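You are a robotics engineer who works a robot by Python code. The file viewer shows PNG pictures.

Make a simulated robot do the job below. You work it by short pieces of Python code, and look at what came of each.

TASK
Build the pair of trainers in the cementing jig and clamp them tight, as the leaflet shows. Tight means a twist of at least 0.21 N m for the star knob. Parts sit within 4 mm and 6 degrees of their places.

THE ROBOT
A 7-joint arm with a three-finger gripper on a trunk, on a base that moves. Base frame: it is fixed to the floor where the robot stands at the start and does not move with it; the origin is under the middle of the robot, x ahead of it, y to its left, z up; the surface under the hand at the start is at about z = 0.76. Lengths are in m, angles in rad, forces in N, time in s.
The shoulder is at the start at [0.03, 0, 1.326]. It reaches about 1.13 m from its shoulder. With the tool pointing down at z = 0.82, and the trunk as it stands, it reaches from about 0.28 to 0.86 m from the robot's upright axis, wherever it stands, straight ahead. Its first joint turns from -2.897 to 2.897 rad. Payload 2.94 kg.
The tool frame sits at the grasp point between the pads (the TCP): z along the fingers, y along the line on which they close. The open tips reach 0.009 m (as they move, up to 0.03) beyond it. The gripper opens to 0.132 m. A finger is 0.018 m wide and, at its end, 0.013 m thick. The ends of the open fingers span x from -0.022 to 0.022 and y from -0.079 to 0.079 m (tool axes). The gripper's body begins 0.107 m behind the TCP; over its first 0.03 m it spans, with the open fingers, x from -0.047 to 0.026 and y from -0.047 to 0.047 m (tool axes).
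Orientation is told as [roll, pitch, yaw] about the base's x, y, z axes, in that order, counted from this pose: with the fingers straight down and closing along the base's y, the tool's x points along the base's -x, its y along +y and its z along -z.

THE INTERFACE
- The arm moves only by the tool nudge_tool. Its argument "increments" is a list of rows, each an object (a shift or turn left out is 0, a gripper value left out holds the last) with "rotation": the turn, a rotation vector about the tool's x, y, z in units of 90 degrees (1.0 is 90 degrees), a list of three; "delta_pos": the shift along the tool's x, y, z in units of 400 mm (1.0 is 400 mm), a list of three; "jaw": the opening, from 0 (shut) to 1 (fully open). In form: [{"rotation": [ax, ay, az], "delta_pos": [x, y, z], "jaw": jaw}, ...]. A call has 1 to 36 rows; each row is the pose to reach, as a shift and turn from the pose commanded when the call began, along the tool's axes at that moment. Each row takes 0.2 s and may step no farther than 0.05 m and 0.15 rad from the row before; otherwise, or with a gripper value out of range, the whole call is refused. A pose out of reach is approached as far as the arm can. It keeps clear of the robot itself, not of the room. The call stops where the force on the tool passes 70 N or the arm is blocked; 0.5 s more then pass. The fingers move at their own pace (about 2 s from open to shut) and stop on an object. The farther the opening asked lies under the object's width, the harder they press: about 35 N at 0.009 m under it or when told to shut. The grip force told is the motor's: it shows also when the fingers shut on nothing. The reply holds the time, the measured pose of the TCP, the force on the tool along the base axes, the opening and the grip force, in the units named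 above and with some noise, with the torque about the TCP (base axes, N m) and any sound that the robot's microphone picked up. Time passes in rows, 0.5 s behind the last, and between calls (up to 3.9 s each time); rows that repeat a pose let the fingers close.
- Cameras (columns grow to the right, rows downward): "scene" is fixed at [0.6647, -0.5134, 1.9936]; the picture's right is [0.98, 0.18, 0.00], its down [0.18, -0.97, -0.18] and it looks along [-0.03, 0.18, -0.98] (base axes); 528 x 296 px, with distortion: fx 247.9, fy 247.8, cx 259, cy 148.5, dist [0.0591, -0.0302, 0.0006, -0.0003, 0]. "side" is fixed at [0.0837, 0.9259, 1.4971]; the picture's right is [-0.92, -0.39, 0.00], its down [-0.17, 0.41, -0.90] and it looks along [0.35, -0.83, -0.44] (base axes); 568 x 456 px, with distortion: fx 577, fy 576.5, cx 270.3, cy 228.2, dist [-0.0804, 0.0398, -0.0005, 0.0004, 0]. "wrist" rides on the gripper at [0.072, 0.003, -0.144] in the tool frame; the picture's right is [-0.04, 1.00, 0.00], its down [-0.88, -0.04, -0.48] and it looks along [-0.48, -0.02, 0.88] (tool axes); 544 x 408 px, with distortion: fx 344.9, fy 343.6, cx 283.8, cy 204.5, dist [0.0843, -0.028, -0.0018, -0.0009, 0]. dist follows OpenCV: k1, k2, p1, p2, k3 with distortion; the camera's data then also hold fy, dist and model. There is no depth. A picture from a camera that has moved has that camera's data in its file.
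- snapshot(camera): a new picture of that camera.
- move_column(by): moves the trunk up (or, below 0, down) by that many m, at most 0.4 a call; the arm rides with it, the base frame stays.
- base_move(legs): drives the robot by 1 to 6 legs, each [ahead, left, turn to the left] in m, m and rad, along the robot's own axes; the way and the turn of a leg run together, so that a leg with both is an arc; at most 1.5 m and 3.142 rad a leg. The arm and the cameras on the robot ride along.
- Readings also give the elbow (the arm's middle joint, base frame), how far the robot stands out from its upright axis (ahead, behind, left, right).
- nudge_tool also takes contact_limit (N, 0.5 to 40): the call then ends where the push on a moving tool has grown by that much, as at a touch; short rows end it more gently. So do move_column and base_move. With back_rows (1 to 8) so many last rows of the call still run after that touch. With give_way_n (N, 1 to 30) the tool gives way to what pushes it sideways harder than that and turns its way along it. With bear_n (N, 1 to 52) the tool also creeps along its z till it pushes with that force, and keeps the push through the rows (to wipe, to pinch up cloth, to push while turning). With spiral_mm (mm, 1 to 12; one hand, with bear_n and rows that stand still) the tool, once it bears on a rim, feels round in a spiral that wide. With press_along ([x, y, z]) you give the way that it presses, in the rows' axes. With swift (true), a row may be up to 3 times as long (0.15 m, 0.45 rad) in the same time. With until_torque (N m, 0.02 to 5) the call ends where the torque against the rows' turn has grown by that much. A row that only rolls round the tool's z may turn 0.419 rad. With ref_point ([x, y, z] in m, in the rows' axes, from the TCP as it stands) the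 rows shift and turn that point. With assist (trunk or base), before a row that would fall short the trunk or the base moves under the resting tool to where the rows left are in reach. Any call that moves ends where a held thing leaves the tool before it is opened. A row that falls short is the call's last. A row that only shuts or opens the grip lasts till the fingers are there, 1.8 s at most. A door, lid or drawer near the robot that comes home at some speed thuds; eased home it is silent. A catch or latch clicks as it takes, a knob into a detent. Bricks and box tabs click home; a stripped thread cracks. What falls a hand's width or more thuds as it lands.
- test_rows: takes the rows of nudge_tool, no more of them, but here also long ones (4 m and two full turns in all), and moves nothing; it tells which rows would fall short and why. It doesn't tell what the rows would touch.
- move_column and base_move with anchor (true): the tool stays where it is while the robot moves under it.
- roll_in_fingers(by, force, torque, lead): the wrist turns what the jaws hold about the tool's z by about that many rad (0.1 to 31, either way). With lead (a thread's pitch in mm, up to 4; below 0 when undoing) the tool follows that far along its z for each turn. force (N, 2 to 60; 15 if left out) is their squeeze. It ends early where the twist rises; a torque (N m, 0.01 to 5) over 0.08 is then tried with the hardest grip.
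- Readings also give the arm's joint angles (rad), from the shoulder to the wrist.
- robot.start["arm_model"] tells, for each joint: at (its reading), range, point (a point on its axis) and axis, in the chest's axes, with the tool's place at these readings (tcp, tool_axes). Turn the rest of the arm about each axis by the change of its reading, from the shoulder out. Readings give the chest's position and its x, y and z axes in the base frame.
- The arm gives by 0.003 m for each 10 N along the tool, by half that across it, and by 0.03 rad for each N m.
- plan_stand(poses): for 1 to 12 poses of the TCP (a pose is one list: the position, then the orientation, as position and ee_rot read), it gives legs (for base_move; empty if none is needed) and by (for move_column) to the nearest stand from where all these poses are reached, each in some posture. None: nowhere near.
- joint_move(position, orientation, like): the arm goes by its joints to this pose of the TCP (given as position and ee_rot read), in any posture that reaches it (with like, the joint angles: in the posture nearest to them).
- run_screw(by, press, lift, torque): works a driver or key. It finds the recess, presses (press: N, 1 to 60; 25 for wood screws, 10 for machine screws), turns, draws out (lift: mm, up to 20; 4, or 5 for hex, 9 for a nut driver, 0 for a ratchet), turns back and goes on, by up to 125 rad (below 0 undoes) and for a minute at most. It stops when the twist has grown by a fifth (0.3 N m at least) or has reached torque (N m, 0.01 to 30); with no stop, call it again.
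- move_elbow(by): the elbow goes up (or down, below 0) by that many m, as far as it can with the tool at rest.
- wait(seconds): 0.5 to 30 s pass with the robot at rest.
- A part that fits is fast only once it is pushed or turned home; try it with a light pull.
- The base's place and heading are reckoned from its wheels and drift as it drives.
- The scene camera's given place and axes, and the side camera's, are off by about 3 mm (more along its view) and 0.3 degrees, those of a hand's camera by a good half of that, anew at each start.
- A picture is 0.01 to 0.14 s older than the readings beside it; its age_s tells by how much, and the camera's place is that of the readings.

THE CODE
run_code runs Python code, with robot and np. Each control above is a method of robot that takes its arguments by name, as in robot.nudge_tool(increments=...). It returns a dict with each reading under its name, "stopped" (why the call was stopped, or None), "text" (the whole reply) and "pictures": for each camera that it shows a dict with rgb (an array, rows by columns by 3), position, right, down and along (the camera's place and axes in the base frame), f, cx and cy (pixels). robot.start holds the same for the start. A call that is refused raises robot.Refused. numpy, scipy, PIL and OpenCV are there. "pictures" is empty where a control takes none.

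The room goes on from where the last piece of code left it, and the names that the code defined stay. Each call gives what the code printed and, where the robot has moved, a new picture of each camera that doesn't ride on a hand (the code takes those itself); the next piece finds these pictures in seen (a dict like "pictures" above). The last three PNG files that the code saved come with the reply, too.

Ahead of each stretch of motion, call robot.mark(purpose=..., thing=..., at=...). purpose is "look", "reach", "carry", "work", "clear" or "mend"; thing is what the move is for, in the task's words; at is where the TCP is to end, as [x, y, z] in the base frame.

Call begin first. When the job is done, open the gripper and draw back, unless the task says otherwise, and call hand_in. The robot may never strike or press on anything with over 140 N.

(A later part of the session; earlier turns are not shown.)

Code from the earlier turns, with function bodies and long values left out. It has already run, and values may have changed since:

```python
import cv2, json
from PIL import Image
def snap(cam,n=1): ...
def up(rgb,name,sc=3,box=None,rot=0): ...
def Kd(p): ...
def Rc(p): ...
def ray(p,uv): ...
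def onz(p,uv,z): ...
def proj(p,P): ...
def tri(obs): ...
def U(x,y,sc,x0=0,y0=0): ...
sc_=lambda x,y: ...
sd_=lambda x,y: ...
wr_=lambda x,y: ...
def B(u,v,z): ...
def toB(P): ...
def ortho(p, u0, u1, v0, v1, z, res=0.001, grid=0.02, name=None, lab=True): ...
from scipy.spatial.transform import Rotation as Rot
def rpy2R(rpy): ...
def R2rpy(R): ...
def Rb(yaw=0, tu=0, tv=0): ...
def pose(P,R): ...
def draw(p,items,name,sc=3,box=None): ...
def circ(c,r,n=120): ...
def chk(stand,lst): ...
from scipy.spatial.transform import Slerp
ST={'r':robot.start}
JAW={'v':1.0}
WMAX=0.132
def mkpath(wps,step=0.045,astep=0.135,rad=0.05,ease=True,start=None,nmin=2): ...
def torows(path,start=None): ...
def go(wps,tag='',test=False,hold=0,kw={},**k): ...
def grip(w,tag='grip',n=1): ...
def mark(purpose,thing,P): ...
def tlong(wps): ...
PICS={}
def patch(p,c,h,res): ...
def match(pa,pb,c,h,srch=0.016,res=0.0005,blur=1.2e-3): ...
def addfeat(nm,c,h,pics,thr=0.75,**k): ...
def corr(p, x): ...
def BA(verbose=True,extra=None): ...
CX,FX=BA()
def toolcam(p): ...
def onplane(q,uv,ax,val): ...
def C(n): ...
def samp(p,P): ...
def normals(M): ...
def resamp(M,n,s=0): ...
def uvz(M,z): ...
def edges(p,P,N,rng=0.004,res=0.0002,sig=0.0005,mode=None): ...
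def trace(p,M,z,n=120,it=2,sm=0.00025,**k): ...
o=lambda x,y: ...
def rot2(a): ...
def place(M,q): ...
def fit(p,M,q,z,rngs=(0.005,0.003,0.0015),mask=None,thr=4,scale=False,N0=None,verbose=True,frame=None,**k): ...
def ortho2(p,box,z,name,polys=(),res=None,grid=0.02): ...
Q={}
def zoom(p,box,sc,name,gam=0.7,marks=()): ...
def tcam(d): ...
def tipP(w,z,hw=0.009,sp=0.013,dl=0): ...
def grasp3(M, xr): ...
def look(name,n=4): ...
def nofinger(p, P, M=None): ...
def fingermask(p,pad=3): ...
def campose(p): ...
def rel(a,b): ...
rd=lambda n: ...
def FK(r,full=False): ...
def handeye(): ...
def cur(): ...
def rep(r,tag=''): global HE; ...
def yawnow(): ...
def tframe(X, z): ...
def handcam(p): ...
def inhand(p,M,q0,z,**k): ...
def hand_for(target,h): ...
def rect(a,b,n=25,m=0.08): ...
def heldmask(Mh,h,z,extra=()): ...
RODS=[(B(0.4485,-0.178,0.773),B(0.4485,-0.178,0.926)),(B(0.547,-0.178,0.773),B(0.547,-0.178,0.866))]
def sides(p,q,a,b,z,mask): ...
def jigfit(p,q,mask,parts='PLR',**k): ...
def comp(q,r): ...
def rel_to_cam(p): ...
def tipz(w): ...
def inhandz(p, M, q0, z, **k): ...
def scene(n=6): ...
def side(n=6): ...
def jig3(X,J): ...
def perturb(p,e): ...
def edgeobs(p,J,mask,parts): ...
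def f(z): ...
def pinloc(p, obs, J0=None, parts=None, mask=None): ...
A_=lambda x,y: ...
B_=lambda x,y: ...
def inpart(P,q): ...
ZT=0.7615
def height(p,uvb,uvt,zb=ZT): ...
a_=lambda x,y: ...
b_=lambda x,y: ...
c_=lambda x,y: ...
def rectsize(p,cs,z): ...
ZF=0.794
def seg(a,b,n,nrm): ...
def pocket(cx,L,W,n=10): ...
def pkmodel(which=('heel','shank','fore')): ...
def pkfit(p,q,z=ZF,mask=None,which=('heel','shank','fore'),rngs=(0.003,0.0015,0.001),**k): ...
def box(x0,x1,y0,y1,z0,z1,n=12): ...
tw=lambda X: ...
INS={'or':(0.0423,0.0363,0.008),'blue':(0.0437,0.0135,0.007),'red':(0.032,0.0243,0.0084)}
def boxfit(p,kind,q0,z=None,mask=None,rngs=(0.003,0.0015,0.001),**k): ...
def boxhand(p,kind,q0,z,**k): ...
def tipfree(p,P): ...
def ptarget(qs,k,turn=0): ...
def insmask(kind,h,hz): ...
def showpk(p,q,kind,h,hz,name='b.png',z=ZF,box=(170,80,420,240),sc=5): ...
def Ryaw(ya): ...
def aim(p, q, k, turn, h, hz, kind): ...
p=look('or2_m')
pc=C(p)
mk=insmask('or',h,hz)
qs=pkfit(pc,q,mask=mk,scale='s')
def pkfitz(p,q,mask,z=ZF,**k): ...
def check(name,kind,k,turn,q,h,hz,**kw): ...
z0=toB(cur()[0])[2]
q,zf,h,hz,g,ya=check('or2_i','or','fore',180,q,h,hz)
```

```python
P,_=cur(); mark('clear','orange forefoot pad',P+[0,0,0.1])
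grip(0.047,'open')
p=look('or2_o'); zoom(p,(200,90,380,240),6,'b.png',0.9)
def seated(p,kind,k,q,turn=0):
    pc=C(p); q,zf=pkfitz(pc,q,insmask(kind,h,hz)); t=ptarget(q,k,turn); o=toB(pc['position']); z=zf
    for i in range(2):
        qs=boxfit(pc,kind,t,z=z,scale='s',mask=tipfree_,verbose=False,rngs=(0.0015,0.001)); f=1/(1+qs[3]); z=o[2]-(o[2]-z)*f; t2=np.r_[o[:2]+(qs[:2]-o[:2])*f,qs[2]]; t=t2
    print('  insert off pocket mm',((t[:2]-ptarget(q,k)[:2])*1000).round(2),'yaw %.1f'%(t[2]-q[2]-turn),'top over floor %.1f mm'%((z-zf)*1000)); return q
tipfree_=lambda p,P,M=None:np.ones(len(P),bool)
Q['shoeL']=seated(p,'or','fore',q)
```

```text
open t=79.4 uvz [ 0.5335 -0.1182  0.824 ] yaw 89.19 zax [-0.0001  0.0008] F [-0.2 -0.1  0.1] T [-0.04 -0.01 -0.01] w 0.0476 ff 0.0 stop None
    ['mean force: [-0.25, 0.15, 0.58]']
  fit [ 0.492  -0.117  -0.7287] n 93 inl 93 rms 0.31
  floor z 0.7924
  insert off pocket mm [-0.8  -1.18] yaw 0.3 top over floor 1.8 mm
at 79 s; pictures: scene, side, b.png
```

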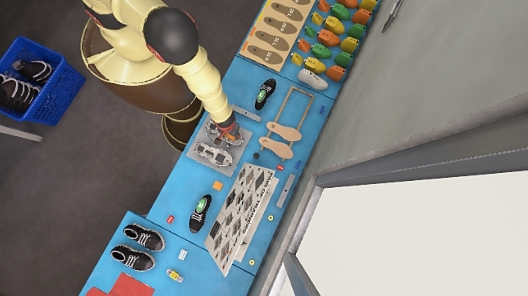

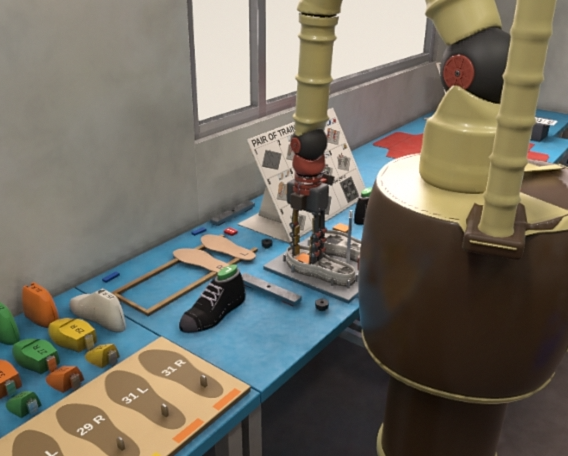

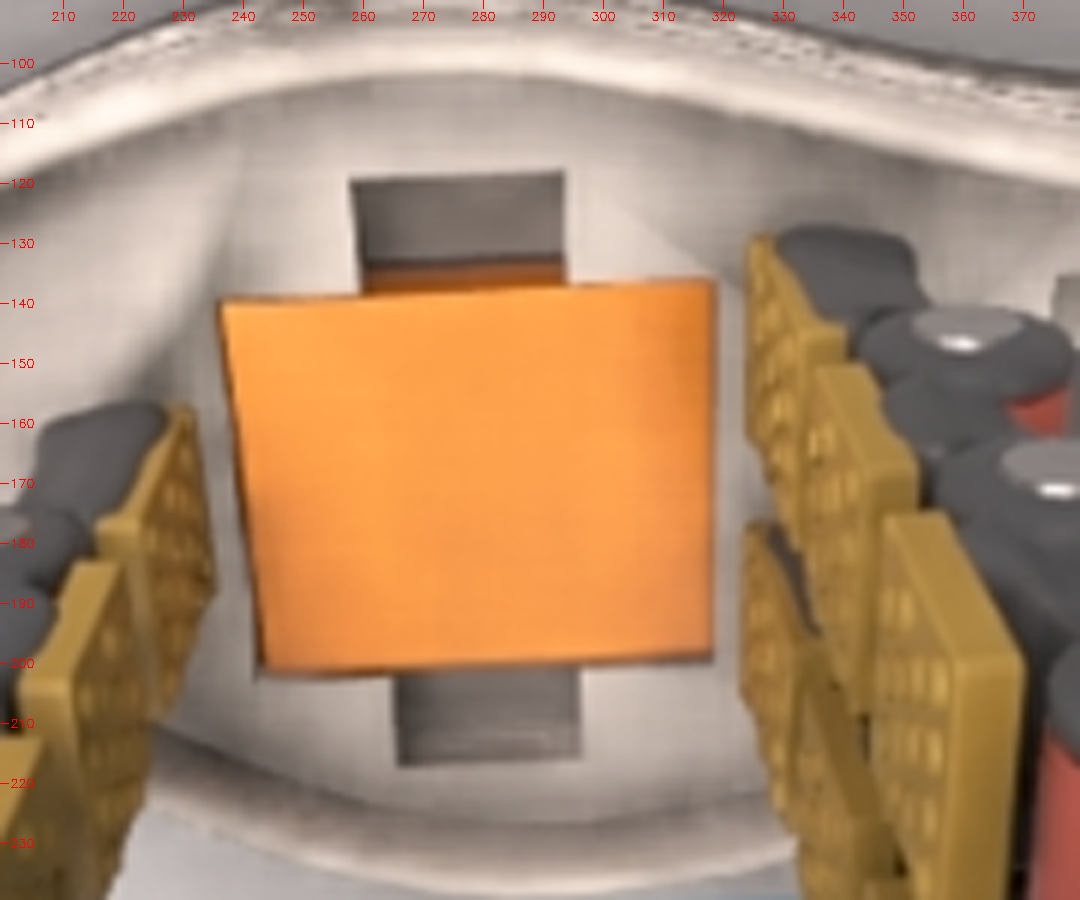

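```python
P,_=cur(); mark('reach','orange forefoot pad',B(0.579,-0.366,0.794))
go([(P+[0,0,0.10],None,None),(B(0.575,-0.35,0.92),Rb(89),0.052),(B(0.579,-0.366,0.815),Rb(88.7),None)],'pre or1',rad=[0.03,0.05])
p=look('or1_p'); up(p['rgb'],'a.png',2)
qo=boxfit(C(p),'or',[0.579,-0.366,-1.3],rngs=(0.004,0.002,0.001),mode=(-1,-0.5,1)); qo=boxfit(C(p),'or',qo,scale='s',rngs=(0.001,))
```

```text
pre or1 t=82.3 uvz [ 0.5783 -0.3665  0.8167] yaw 88.70 zax [-0.0004  0.0006] F [-0.1  0.2  0.2] T [ 0.03 -0.   -0.01] w 0.0518 ff 0.1 stop None
  fit [ 0.5782 -0.3669 -1.4065] n 56 inl 56 rms 0.12
  fit [ 0.5782 -0.3668 -1.3678  0.0025] n 56 inl 56 rms 0.04
at 82 s; pictures: scene, side, a.png
```

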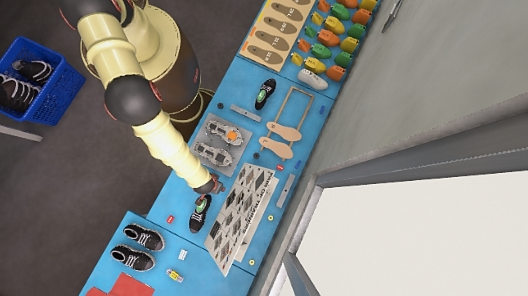

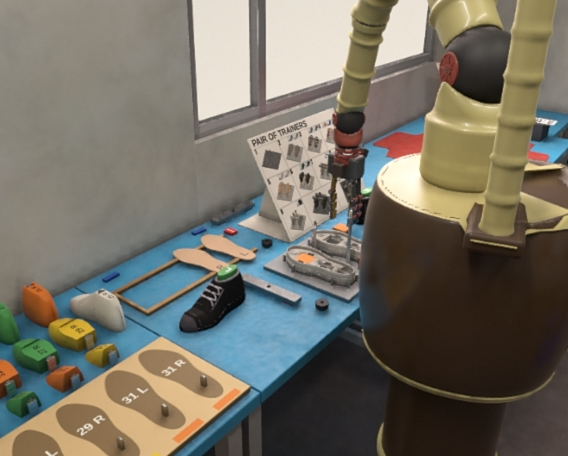

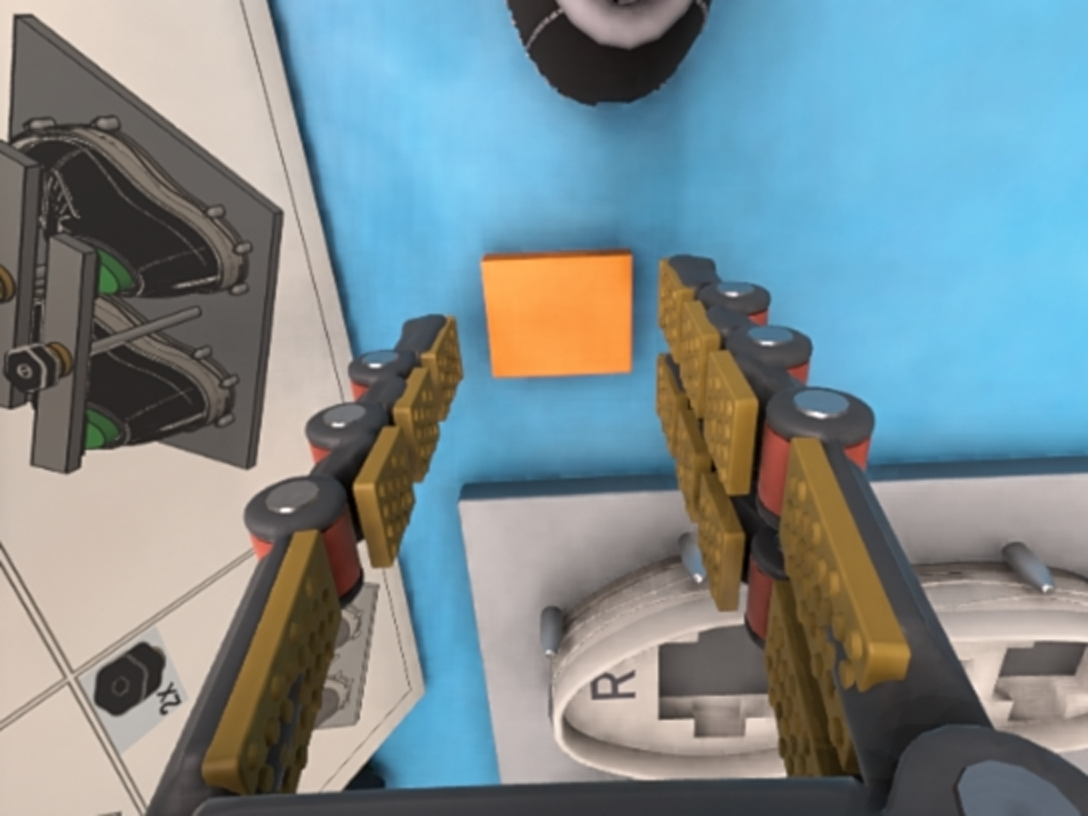

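```python
ya=qo[2]+90
go([(B(qo[0],qo[1],0.7942),Rb(ya),None)],'down',step=0.008,kw=dict(contact_limit=4))
grip(0.036)
p=look('or1_g'); h,hz=boxhand(p,'or',[0,0,90],0.0255)
assert 0.038<ST['r']['grip_width']<0.046
g,ya=hand_for(ptarget(Q['midR_o'],'fore',180),h); g[0]-=0.001
P,_=cur(); mark('carry','orange forefoot pad',B(*g,0.823))
go([(P+[0,0,0.072],None,None),(B(g[0],g[1],0.866),Rb(ya),None),(B(g[0],g[1],0.835),Rb(ya),None)],'hover',rad=[0.025,0.012])
q,zf,h,hz,g,ya=check('or1_h','or','fore',180,Q['midR_o'],h,hz)
up(PICS['or1_h']['rgb'],'a.png',2)
```

```text
down t=84.0 uvz [ 0.5795 -0.3672  0.7927] yaw 88.72 zax [ 0.0013 -0.0006] F [ 0.4 -0.4 -0.1] T [ 0.01  0.   -0.02] w 0.0518 ff 0.1 stop None
grip t=85.4 uvz [ 0.5795 -0.3675  0.7933] yaw 88.67 zax [-0.002  0.001] F [-0.4  0.8  0.5] T [ 0.   -0.01 -0.03] w 0.042 ff 20.4 stop None
    ['mean force: [0.34, -0.01, -0.01]']
  fit [ 0.0007 -0.0003 90.0418] n 56 inl 56 rms 0.17
  depth 0.0249
hover t=87.3 uvz [ 0.5329 -0.2425  0.8329] yaw 89.18 zax [ 0.0017 -0.0019] F [-0.4 -0.4  0.4] T [-0.   -0.02 -0.01] w 0.042 ff 20.7 stop None
  fit [ 0.0008 -0.0003 89.9331] n 55 inl 55 rms 0.20
  depth 0.0252
  fit [ 0.4894 -0.2411 -0.6846] n 103 inl 102 rms 0.27
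  floor z 0.7927
  err mm [-2.11  0.28] yaw 0.20 underside over mouth 7.0 mm
at 87 s; pictures: scene, side, b.png, a.png
```

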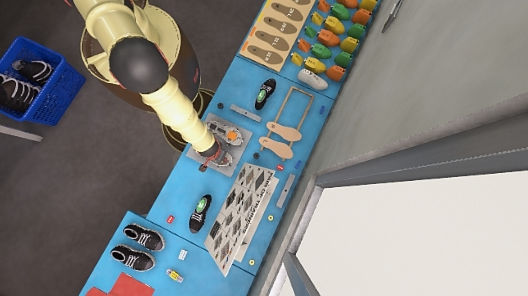

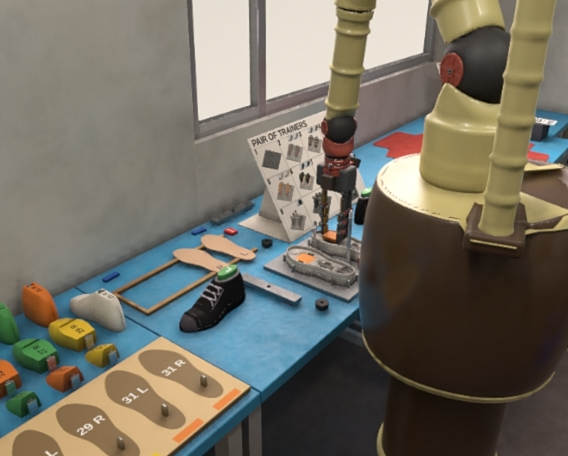

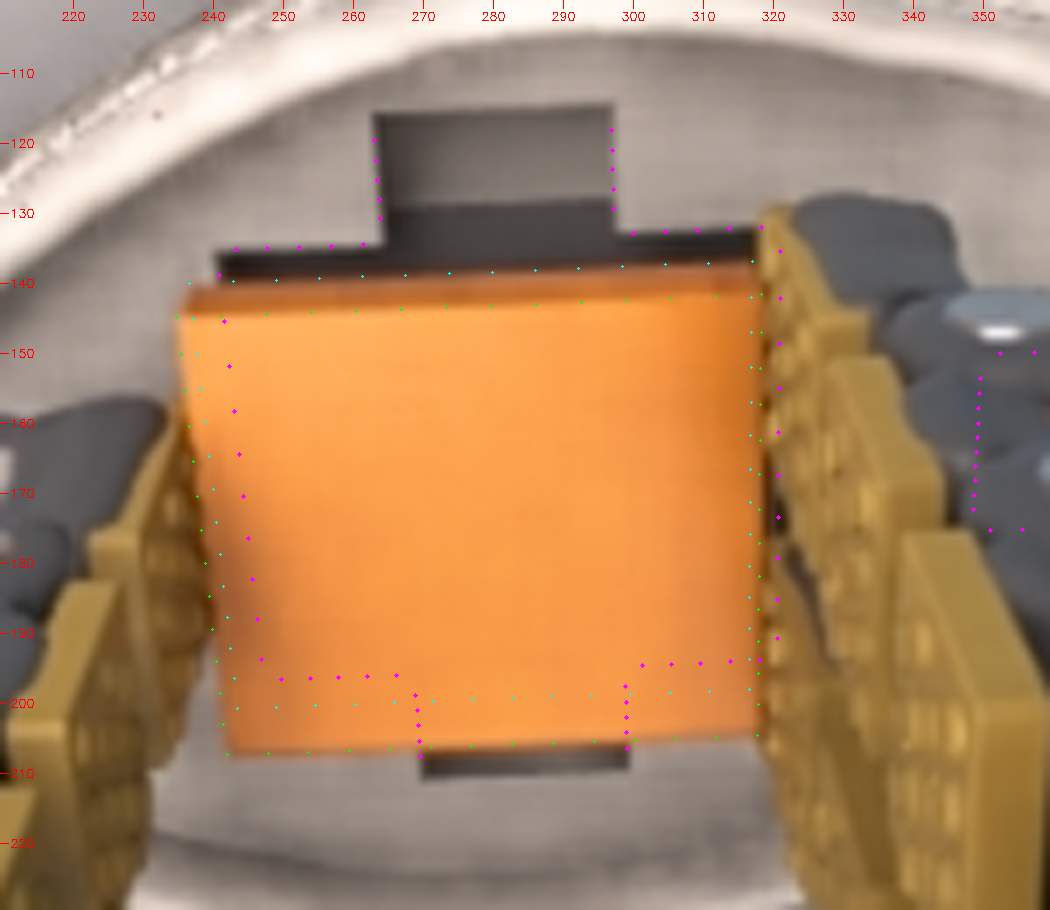

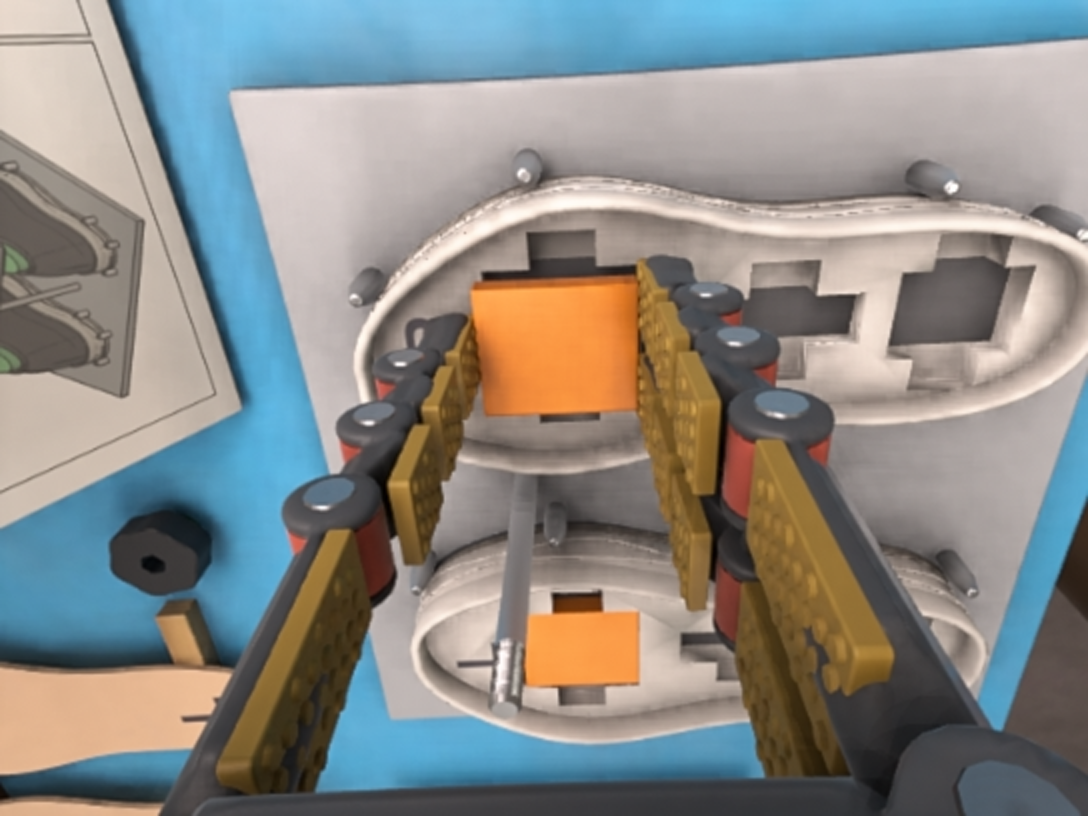

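```python
def insert(tag,kind,k,turn,q,zf,h,hz,g,ya,tol=0.0005,zend=None,**kw):
    H=INS[kind][2]
    go([(B(g[0],g[1],zf+hz+H+0.0012),Ryaw(ya),None)],'mouth',step=0.004)
    q,zf,h,hz,g,ya=check(tag+'_m',kind,k,turn,q,h,hz,**kw)
    e=g-toB(cur()[0])[:2]
    if np.abs(e).max()>0.0012 or abs(ya-yawnow())>1: return q,zf,h,hz,g,ya
    z0=toB(cur()[0])[2]
    go([(B(g[0],g[1],z0-0.0002),Ryaw(ya),None),(B(g[0],g[1],zf+0.026 if zend is None else zend),None,None)],'insert',step=0.002,rad=0,kw=dict(contact_limit=3))
    return check(tag+'_i',kind,k,turn,q,h,hz,**kw)
q,zf,h,hz,g,ya=insert('or1','or','fore',180,q,zf,h,hz,g,ya)
```

```text
mouth t=88.4 uvz [ 0.5288 -0.2418  0.8296] yaw 89.17 zax [ 0.0018 -0.002 ] F [-0.2 -0.1  1.2] T [-0.01 -0.02  0.01] w 0.042 ff 20.5 stop None
  fit [ 0.0008 -0.0003 90.2072] n 55 inl 55 rms 0.20
  depth 0.0253
  fit [ 0.4891 -0.2412 -0.6821] n 95 inl 95 rms 0.30
  floor z 0.7937
  err mm [ 1.76 -0.56] yaw -0.06 underside over mouth 2.6 mm
at 88 s; pictures: scene, side, b.png
```

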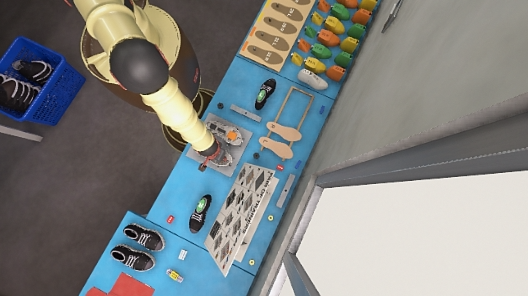

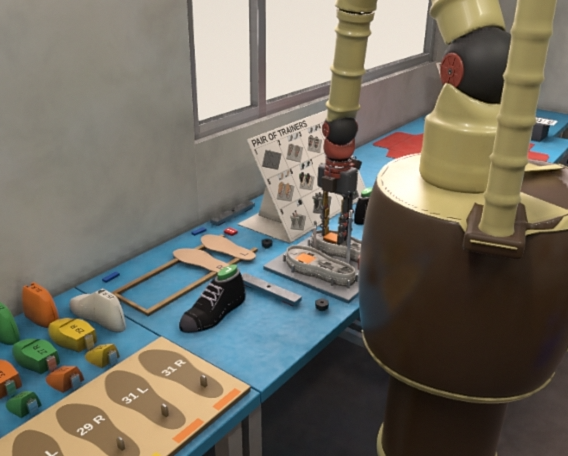

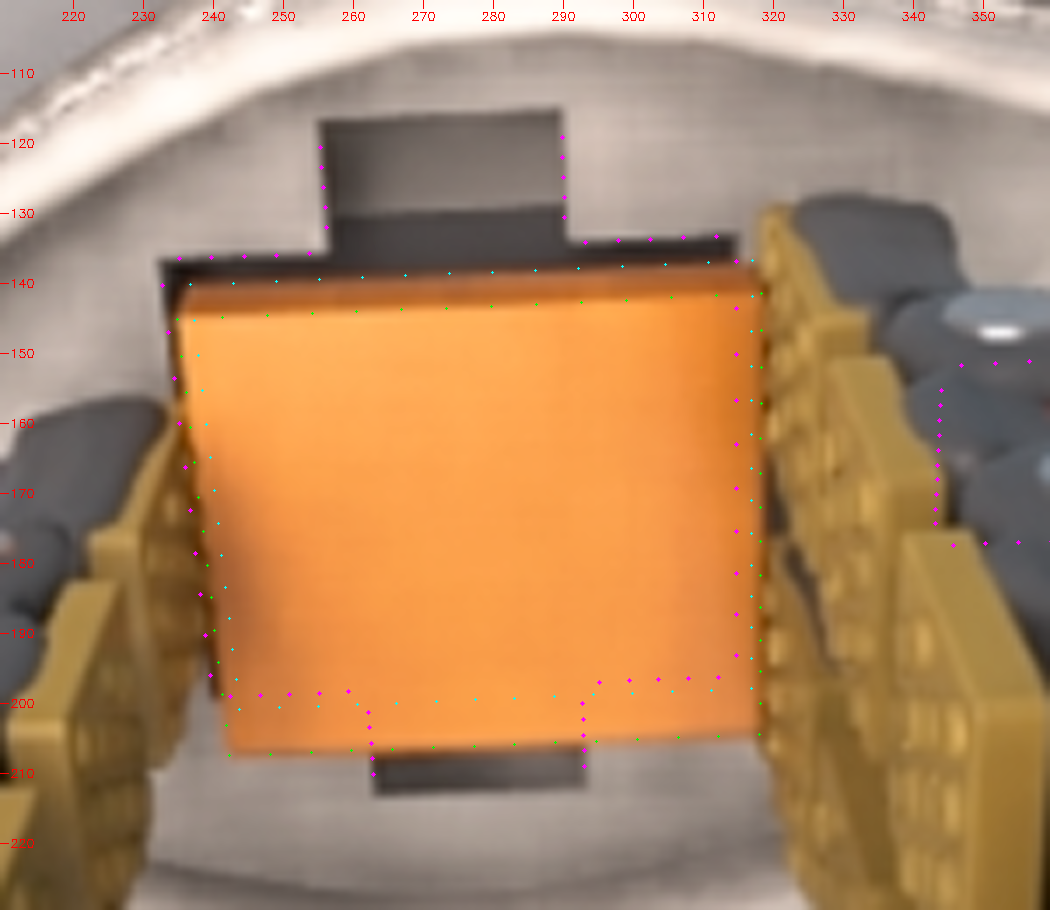

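```python
import inspect
def mkpath(wps,step=0.045,astep=0.135,rad=0.05,ease=True,start=None,nmin=2):
    P0,Rr=cur() if start is None else start
    Ps=[P0];Rs=[Rr];Js=[JAW['v']]
    for P,R,w in wps:
        Ps.append(np.array(P,float));Rs.append(Rs[-1] if R is None else R);Js.append(Js[-1] if w is None else float(np.clip(w/WMAX,0,1)))
    n=len(Ps); Ps=np.array(Ps); sl=Slerp(np.arange(n),Rot.from_matrix(np.array(Rs)))
    L=np.linalg.norm(np.diff(Ps,axis=0),axis=1)+1e-9
    s=np.linspace(0,n-1,200*(n-1)+1)
    lin=lambda s:np.stack([np.interp(s,np.arange(n),Ps[:,k]) for k in range(3)],-1)
    D=lin(s); rads=rad if np.ndim(rad) else [rad]*n
    for i in range(1,n-1):
        r_=rads[i-1]; a=min(r_/L[i-1],0.5);b=min(r_/L[i],0.5)
        if a<=0 or b<=0: continue
        m=(s>=i-a)&(s<=i+b); t=((s[m]-(i-a))/(a+b))[:,None]
        D[m]=(1-t)**2*lin(i-a)+2*t*(1-t)*Ps[i]+t**2*lin(i+b)
    Rd=sl(s)
    de=np.maximum(np.linalg.norm(np.diff(D,axis=0),axis=1)/step,(Rd[1:]*Rd[:-1].inv()).magnitude()/astep)+1e-9
    E=np.r_[0,np.cumsum(de)]; N=nmin
    head,tail=([0.3,0.65],[0.8,0.55,0.35,0.18,0.06]) if step>0.02 else ([0.6],[0.7,0.3])
    while True:
        w=np.ones(N)
        if ease:
            for i,x in enumerate(head[:N]): w[i]=min(w[i],x)
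            for i,x in enumerate(tail[::-1][:N]): w[N-1-i]=min(w[N-1-i],x)
        if E[-1]/w.sum()<=1.0001: break
        N+=1
    e=np.cumsum(w)/w.sum()*E[-1]; si=np.interp(e,E,s); si[-1]=n-1
    return [(np.array([np.interp(x,s,D[:,k]) for k in range(3)]),sl(x).as_matrix(),float(np.interp(x,np.arange(n),Js))) for x in si]
z0=toB(cur()[0])[2]
go([(B(g[0],g[1],z0-0.0008),Ryaw(ya),None),(B(g[0],g[1],zf+0.026),None,None)],'insert',step=0.0018,rad=0,kw=dict(contact_limit=3))
q,zf,h,hz,g,ya=check('or1_i','or','fore',180,q,h,hz)
```

```text
insert t=89.4 uvz [ 0.5286 -0.242   0.8298] yaw 89.16 zax [ 0.0015 -0.0019] F [-0.9 -0.   0.4] T [-0.01 -0.01  0.01] w 0.042 ff 20.7 stop stopped in row 2: the force on the tool changed by as much as was asked; the commanded pose now lies on the row's line, as far along as the tool got
    ["stopped in row 2: the force on the tool changed by as much as was asked; the commanded pose now lies on the row's line, as far along as the tool got"]
  fit [ 0.0007 -0.0003 90.2213] n 55 inl 55 rms 0.20
  depth 0.0252
  fit [ 0.4896 -0.2416 -0.7754] n 95 inl 95 rms 0.29
  floor z 0.7940
  err mm [ 2.43 -0.77] yaw -0.16 underside over mouth 2.5 mm
at 89 s; pictures: scene, side, b.png
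```

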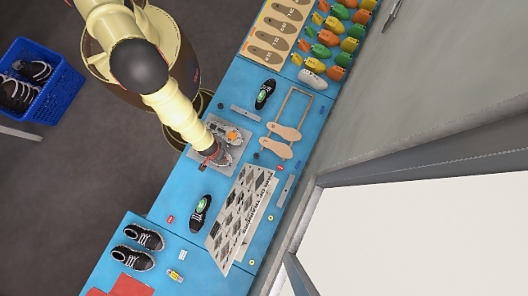

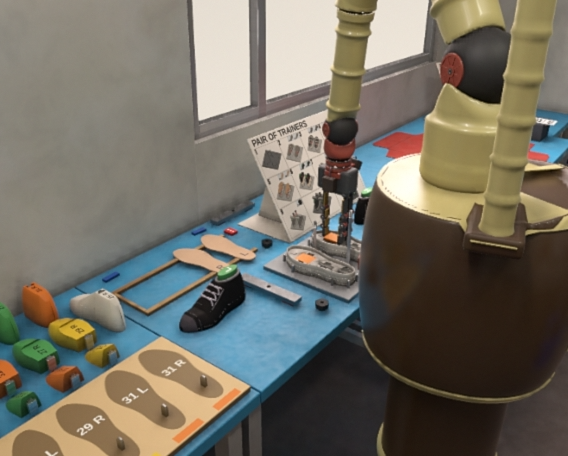

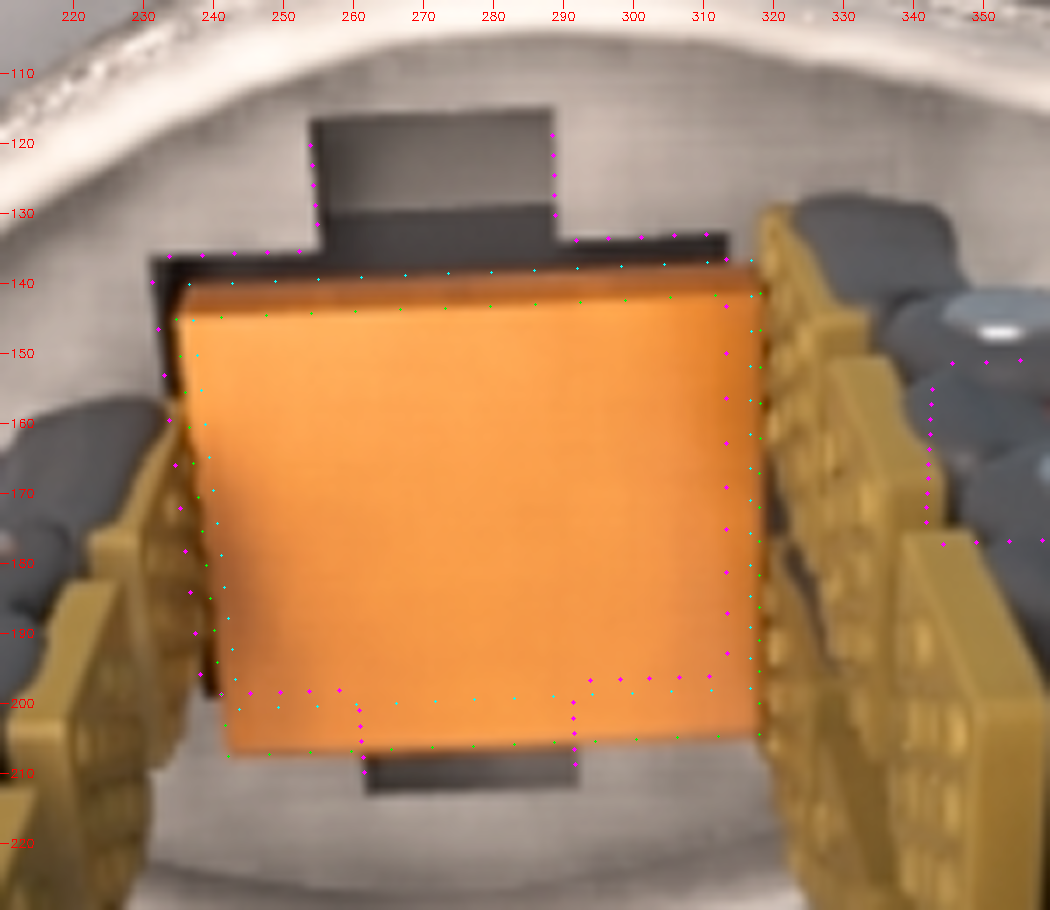

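```python
PK={k:[x*0.9905 for x in v] for k,v in {'heel':[-0.0663,0.033,0.0256],'shank':[-0.0186,0.045,0.0153],'fore':[0.0418,0.0438,0.0376]}.items()}
q,zf,h,hz,g,ya=check('or1_i','or','fore',180,q,h,hz)
mark('mend','orange forefoot pad',B(*g,0.824))
P=toB(cur()[0])
go([(B(P[0]+0.0005,P[1],P[2]+0.0015),None,None),(B(g[0],g[1],P[2]+0.0015),Ryaw(ya),None)],'shift',step=0.002,rad=0.0005)
q,zf,h,hz,g,ya=check('or1_m2','or','fore',180,q,h,hz)
```

```text
fit [ 0.0007 -0.0003 90.2213] n 55 inl 55 rms 0.20
  depth 0.0252
  fit [ 0.4899 -0.2423 -0.7667] n 96 inl 96 rms 0.29
  floor z 0.7957
  err mm [ 2.32 -1.46] yaw -0.15 underside over mouth 0.8 mm
shift t=90.4 uvz [ 0.531  -0.243   0.8316] yaw 89.10 zax [ 0.0033 -0.0016] F [-0.3  0.4 -0.3] T [-0.01  0.02  0.01] w 0.042 ff 20.4 stop None
  fit [ 0.0006 -0.0004 90.0005] n 55 inl 55 rms 0.20
  depth 0.0250
  fit [ 0.4903 -0.2425 -0.7883] n 97 inl 97 rms 0.26
  floor z 0.7953
  err mm [ 0.21 -0.64] yaw 0.11 underside over mouth 3.3 mm
at 90 s; pictures: scene, side, b.png
```

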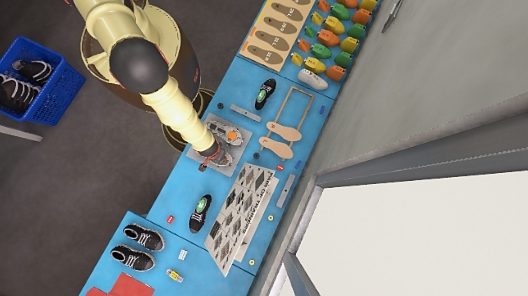

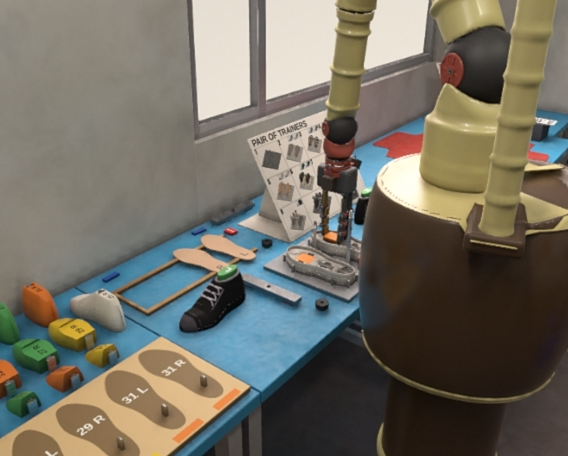

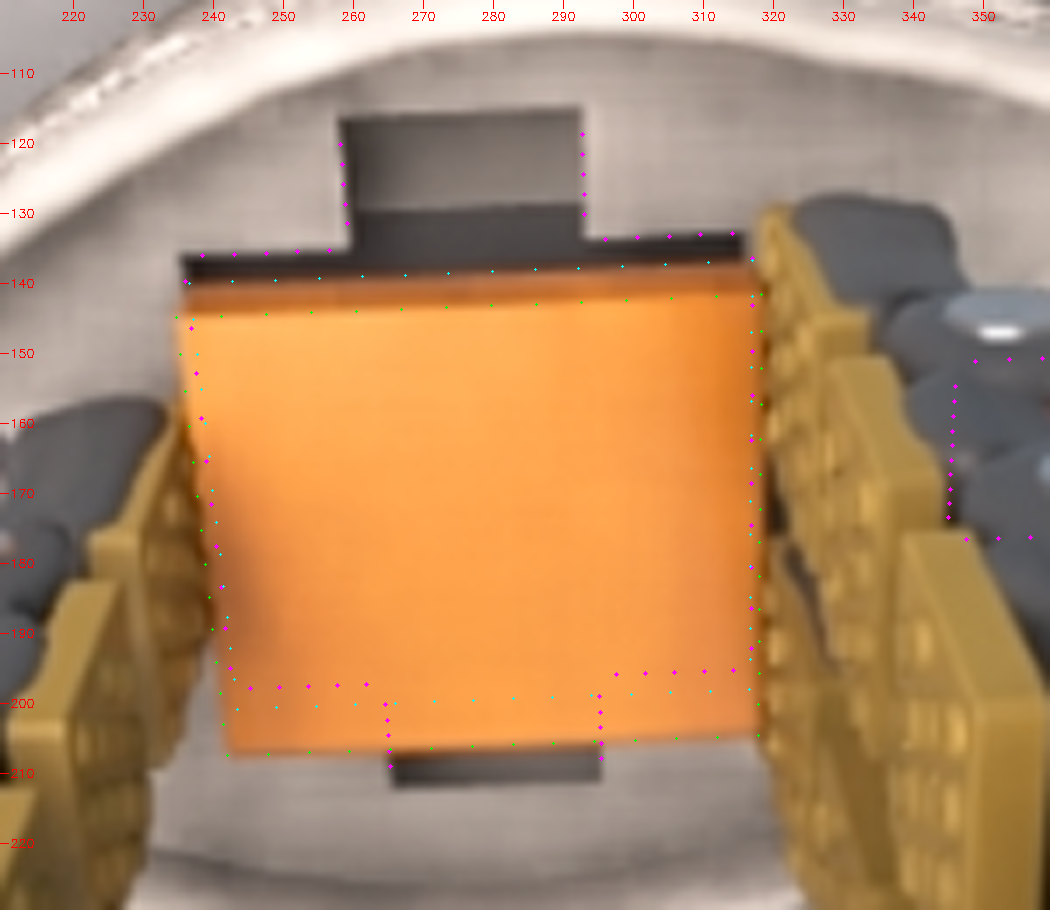

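```python
z0=toB(cur()[0])[2]; g=g+[0.00015,0]
mark('carry','orange forefoot pad',B(*g,0.824))
go([(B(g[0],g[1],z0-0.0012),Ryaw(ya),None),(B(g[0],g[1],zf+0.0255),None,None)],'insert',step=0.0018,rad=0,kw=dict(contact_limit=3))
q,zf,h,hz,g,ya=check('or1_i2','or','fore',180,q,h,hz)
```

```text
insert t=92.2 uvz [ 0.5317 -0.243   0.8252] yaw 89.23 zax [ 0.0012 -0.0011] F [ 0.2 -0.6 -0.3] T [0.01 0.01 0.01] w 0.042 ff 20.6 stop stopped in row 7: the force on the tool changed by as much as was asked; the commanded pose now lies on the row's line, as far along as the tool got
    ["stopped in row 7: the force on the tool changed by as much as was asked; the commanded pose now lies on the row's line, as far along as the tool got"]
  fit [ 0.0007 -0.0004 90.1317] n 55 inl 55 rms 0.21
  depth 0.0252
  fit [ 0.4906 -0.2414 -0.6257] n 97 inl 97 rms 0.28
  floor z 0.7952
  err mm [-0.11  0.48] yaw 0.01 underside over mouth -3.2 mm
at 92 s; pictures: scene, side, b.png
```

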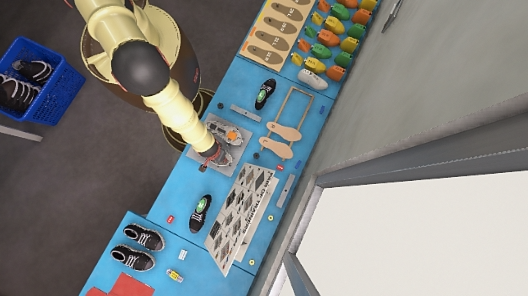

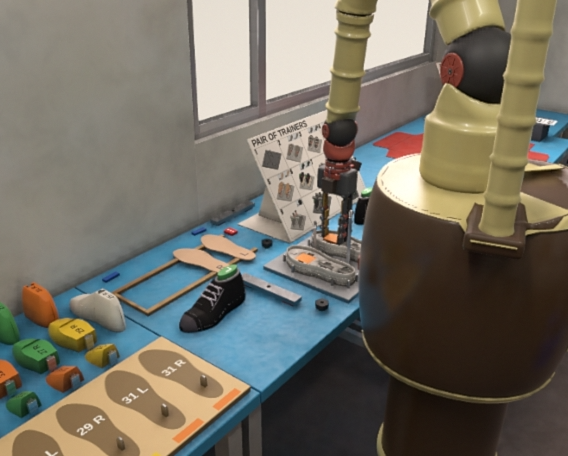

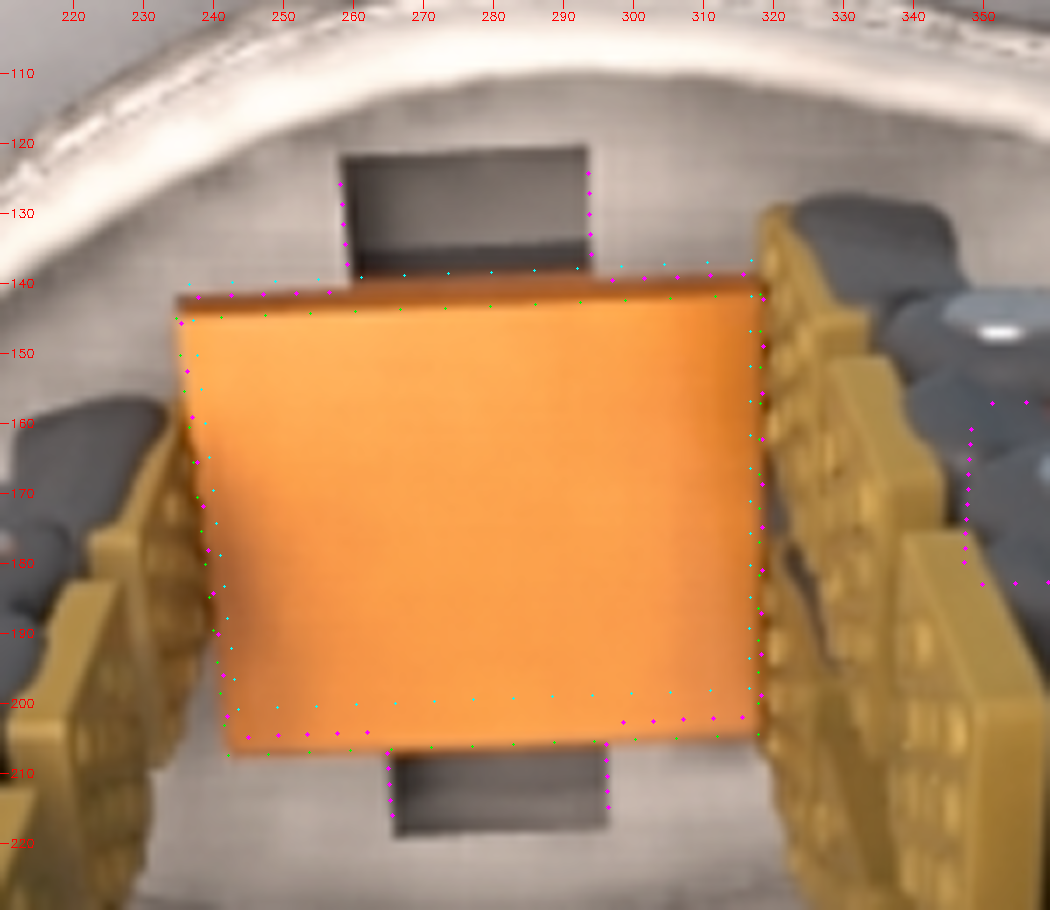

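```python
P,_=cur(); mark('clear','orange forefoot pad',P+[0,0,0.07])
grip(0.047,'open')
p=look('or1_o'); zoom(p,(200,90,380,240),5,'b.png',0.9)
Q['shoeR']=seated(p,'or','fore',q)
mark('reach','red heel pad',B(0.451,-0.597,0.796))
go([(P+[0,0,0.07],None,None),(B(0.47,-0.40,0.90),Rb(45),0.044),(B(0.451,-0.597,0.875),Rb(-7),0.042),(B(0.451,-0.597,0.815),Rb(-7),None)],'pre red1',rad=[0.03,0.05,0.03])
p=look('red1_p'); up(p['rgb'],'a.png',2)
qo=boxfit(C(p),'red',[0.451,-0.597,83],rngs=(0.004,0.002,0.001),mode=(-1,0,0)); qo=boxfit(C(p),'red',qo,scale='s',rngs=(0.001,))
```

```text
open t=93.0 uvz [ 0.5314 -0.2423  0.8248] yaw 89.16 zax [ 0.0012 -0.0014] F [-0.5  0.1  0.5] T [0.04 0.01 0.04] w 0.0472 ff 0.0 stop None
    ['mean force: [-0.06, 0.18, 0.08]']
  fit [ 0.4899 -0.2412 -0.7053] n 92 inl 92 rms 0.30
  floor z 0.7944
  insert off pocket mm [-0.12 -2.77] yaw -0.0 top over floor 6.5 mm
pre red1 t=97.5 uvz [ 0.4542 -0.599   0.8159] yaw -6.89 zax [ 0.0049 -0.0009] F [ 0.  -0.1  0.3] T [ 0.01 -0.03 -0.01] w 0.042 ff 0.0 stop None
  fit [ 0.449  -0.5988 82.6862] n 56 inl 56 rms 0.24
  fit [ 0.449  -0.5989 82.9769 -0.0133] n 56 inl 56 rms 0.18
at 98 s; pictures: scene, side, b.png, a.png
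```

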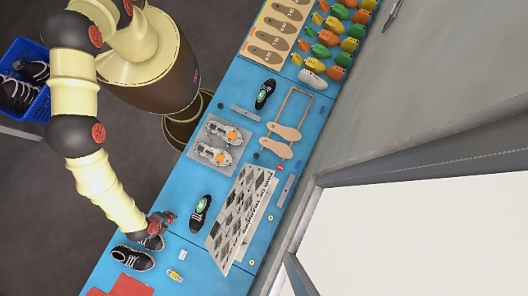

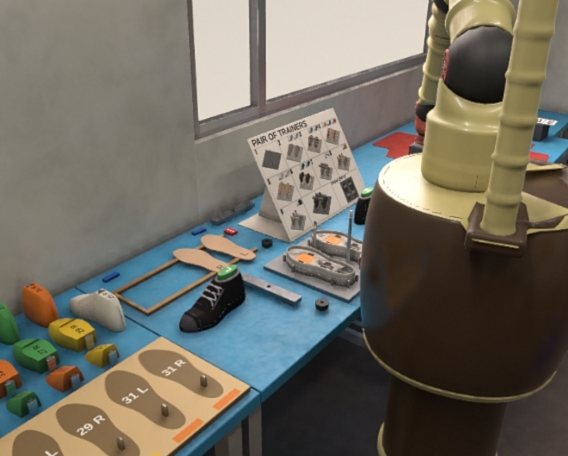

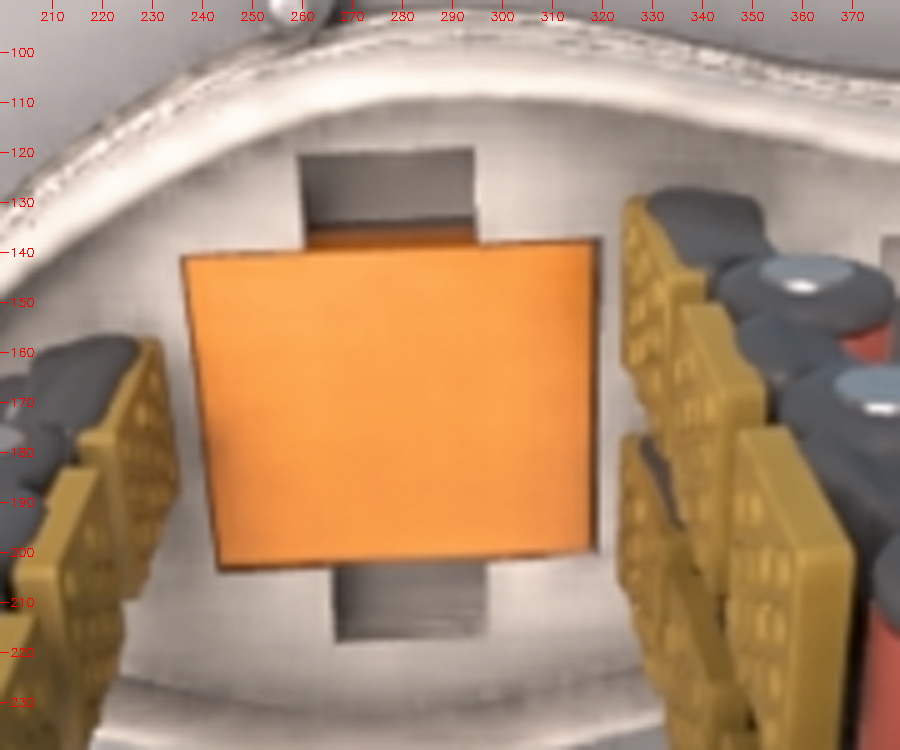

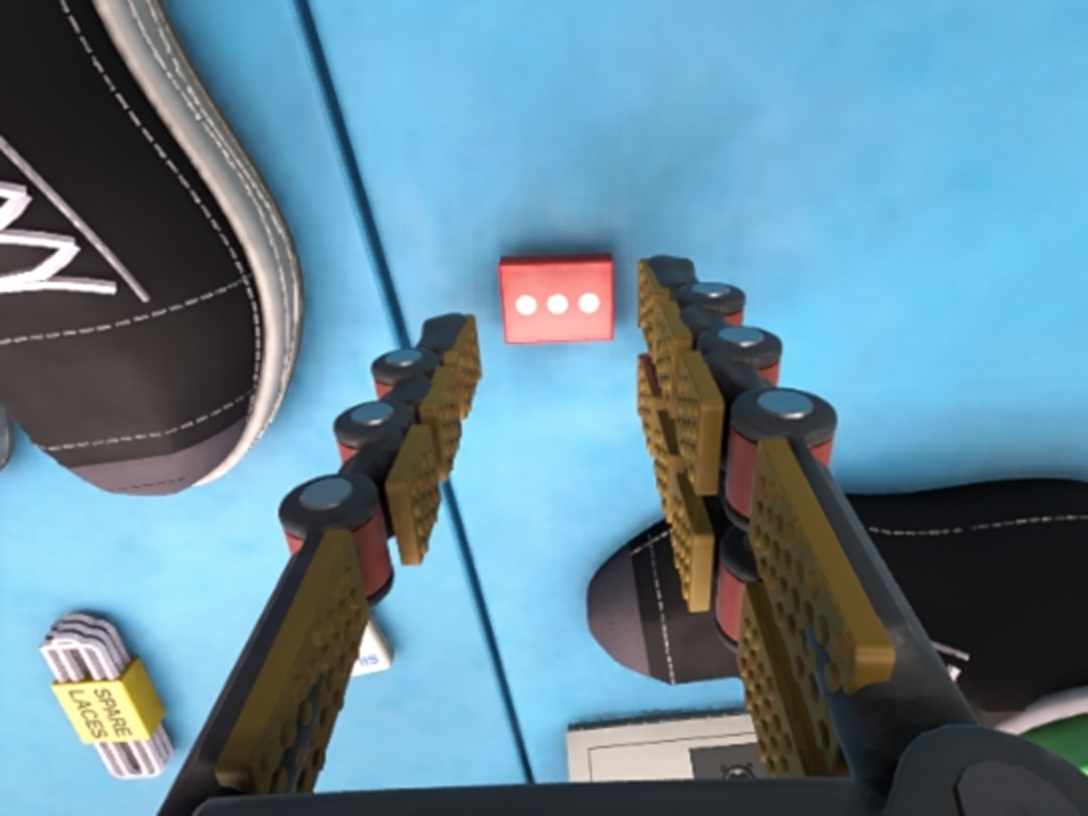

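```python
pc=C('red1_p')
for md in (None,(-1,0,1),(-1,-1,0)):
    qq=boxfit(pc,'red',qo[:3],scale='s',rngs=(0.001,0.001),mode=md)
M,N=rect(0.032,0.0243,14,0.0)
zoom(PICS['red1_p'],(235,115,320,185),10,'a.png',1.0,proj(pc,uvz(place(M*(1+qo[3]),qo),ZT+0.0084)))
def dots(p,z,c,R=0.016):
    im=patch(p,(c[0],c[1],z),R,0.0002).astype(np.float32); w=np.clip(im[...,1]-0.5*(np.percentile(im[...,1][im[...,0]>im[...,2]+30],30)+im[...,1].max()),0,None)*(im[...,0]>=im[...,2]-12)
    n,lab,st,_=cv2.connectedComponentsWithStats((w>0).astype(np.uint8)); out=[]
    for i in range(1,n):
        if 200<st[i,4]<1400:
            yy,xx=np.nonzero(lab==i); out.append((c[0]+R-yy.mean()*0.0002,c[1]+R-xx.mean()*0.0002))
    return np.array(out)
d=dots(pc,ZT+0.0084,qo); print(d,np.linalg.norm(d[0]-d[-1]))
for n,c in (('or2_p',(0.814,-0.1557)),('or2_d',(0.815,-0.1557))):
    d=dots(C(n),ZT+0.0084,c); print(d,np.linalg.norm(d[0]-d[-1]))
```

```text
fit [ 0.449  -0.5989 82.897  -0.0133] n 56 inl 56 rms 0.18
  fit [ 0.4486 -0.5986 82.8992  0.0132] n 56 inl 56 rms 0.05
  fit [ 0.4486 -0.5986 82.6756 -0.0396] n 56 inl 56 rms 0.18
[[ 0.45   -0.5898]
 [ 0.4489 -0.5987]
 [ 0.4478 -0.6077]] 0.018035505813597197
[[ 0.8234 -0.1559]
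 [ 0.8143 -0.1558]
 [ 0.8053 -0.1556]] 0.01808648334092786
[[ 0.8245 -0.1558]
 [ 0.8154 -0.1557]
 [ 0.8064 -0.1555]] 0.018007044649936115
at 98 s; pictures: a.png
```

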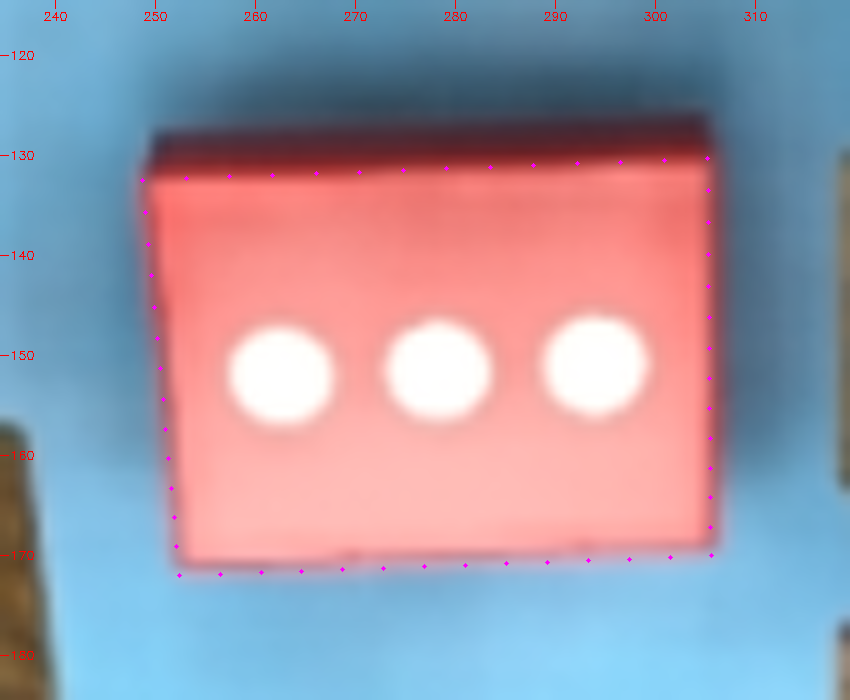

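```python
def redpose(p,c,z):
    o=toB(p['position'])
    for i in range(2):
        d=dots(p,z,c); assert len(d)==3,d
        m=d.mean(0); _,_,vt=np.linalg.svd(d-m); t=(d-m)@vt[0]; f=0.018/(t.max()-t.min()); z=o[2]-(o[2]-z)*f; c=o[:2]+(m-o[:2])*f
    a=np.degrees(np.arctan2(vt[0][1],vt[0][0])); return np.r_[c,a],z
qo,zo=redpose(pc,qo,ZT+0.0084); print(qo,zo)
ya=(qo[2]%180)-90
go([(B(qo[0],qo[1],0.806),Rb(ya),None),(B(qo[0],qo[1],zo+0.026),None,None)],'down',step=0.007,rad=0.003,kw=dict(contact_limit=4))
p=look('red1_d'); q2,z2=redpose(C(p),qo,zo); print(q2,z2,'depth',toB(cur()[0])[2]-z2)
```

```text
[  0.4487  -0.5987 -97.2767] 0.7703500334423848
down t=98.9 uvz [ 0.4481 -0.5959  0.7959] yaw -7.18 zax [0.0011 0.0006] F [-0.  -0.2 -0.1] T [0.   0.   0.04] w 0.042 ff 0.1 stop None
[  0.4496  -0.5973 -97.111 ] 0.7700713160364312 depth 0.025780897329198194
at 99 s; pictures: scene, side
```

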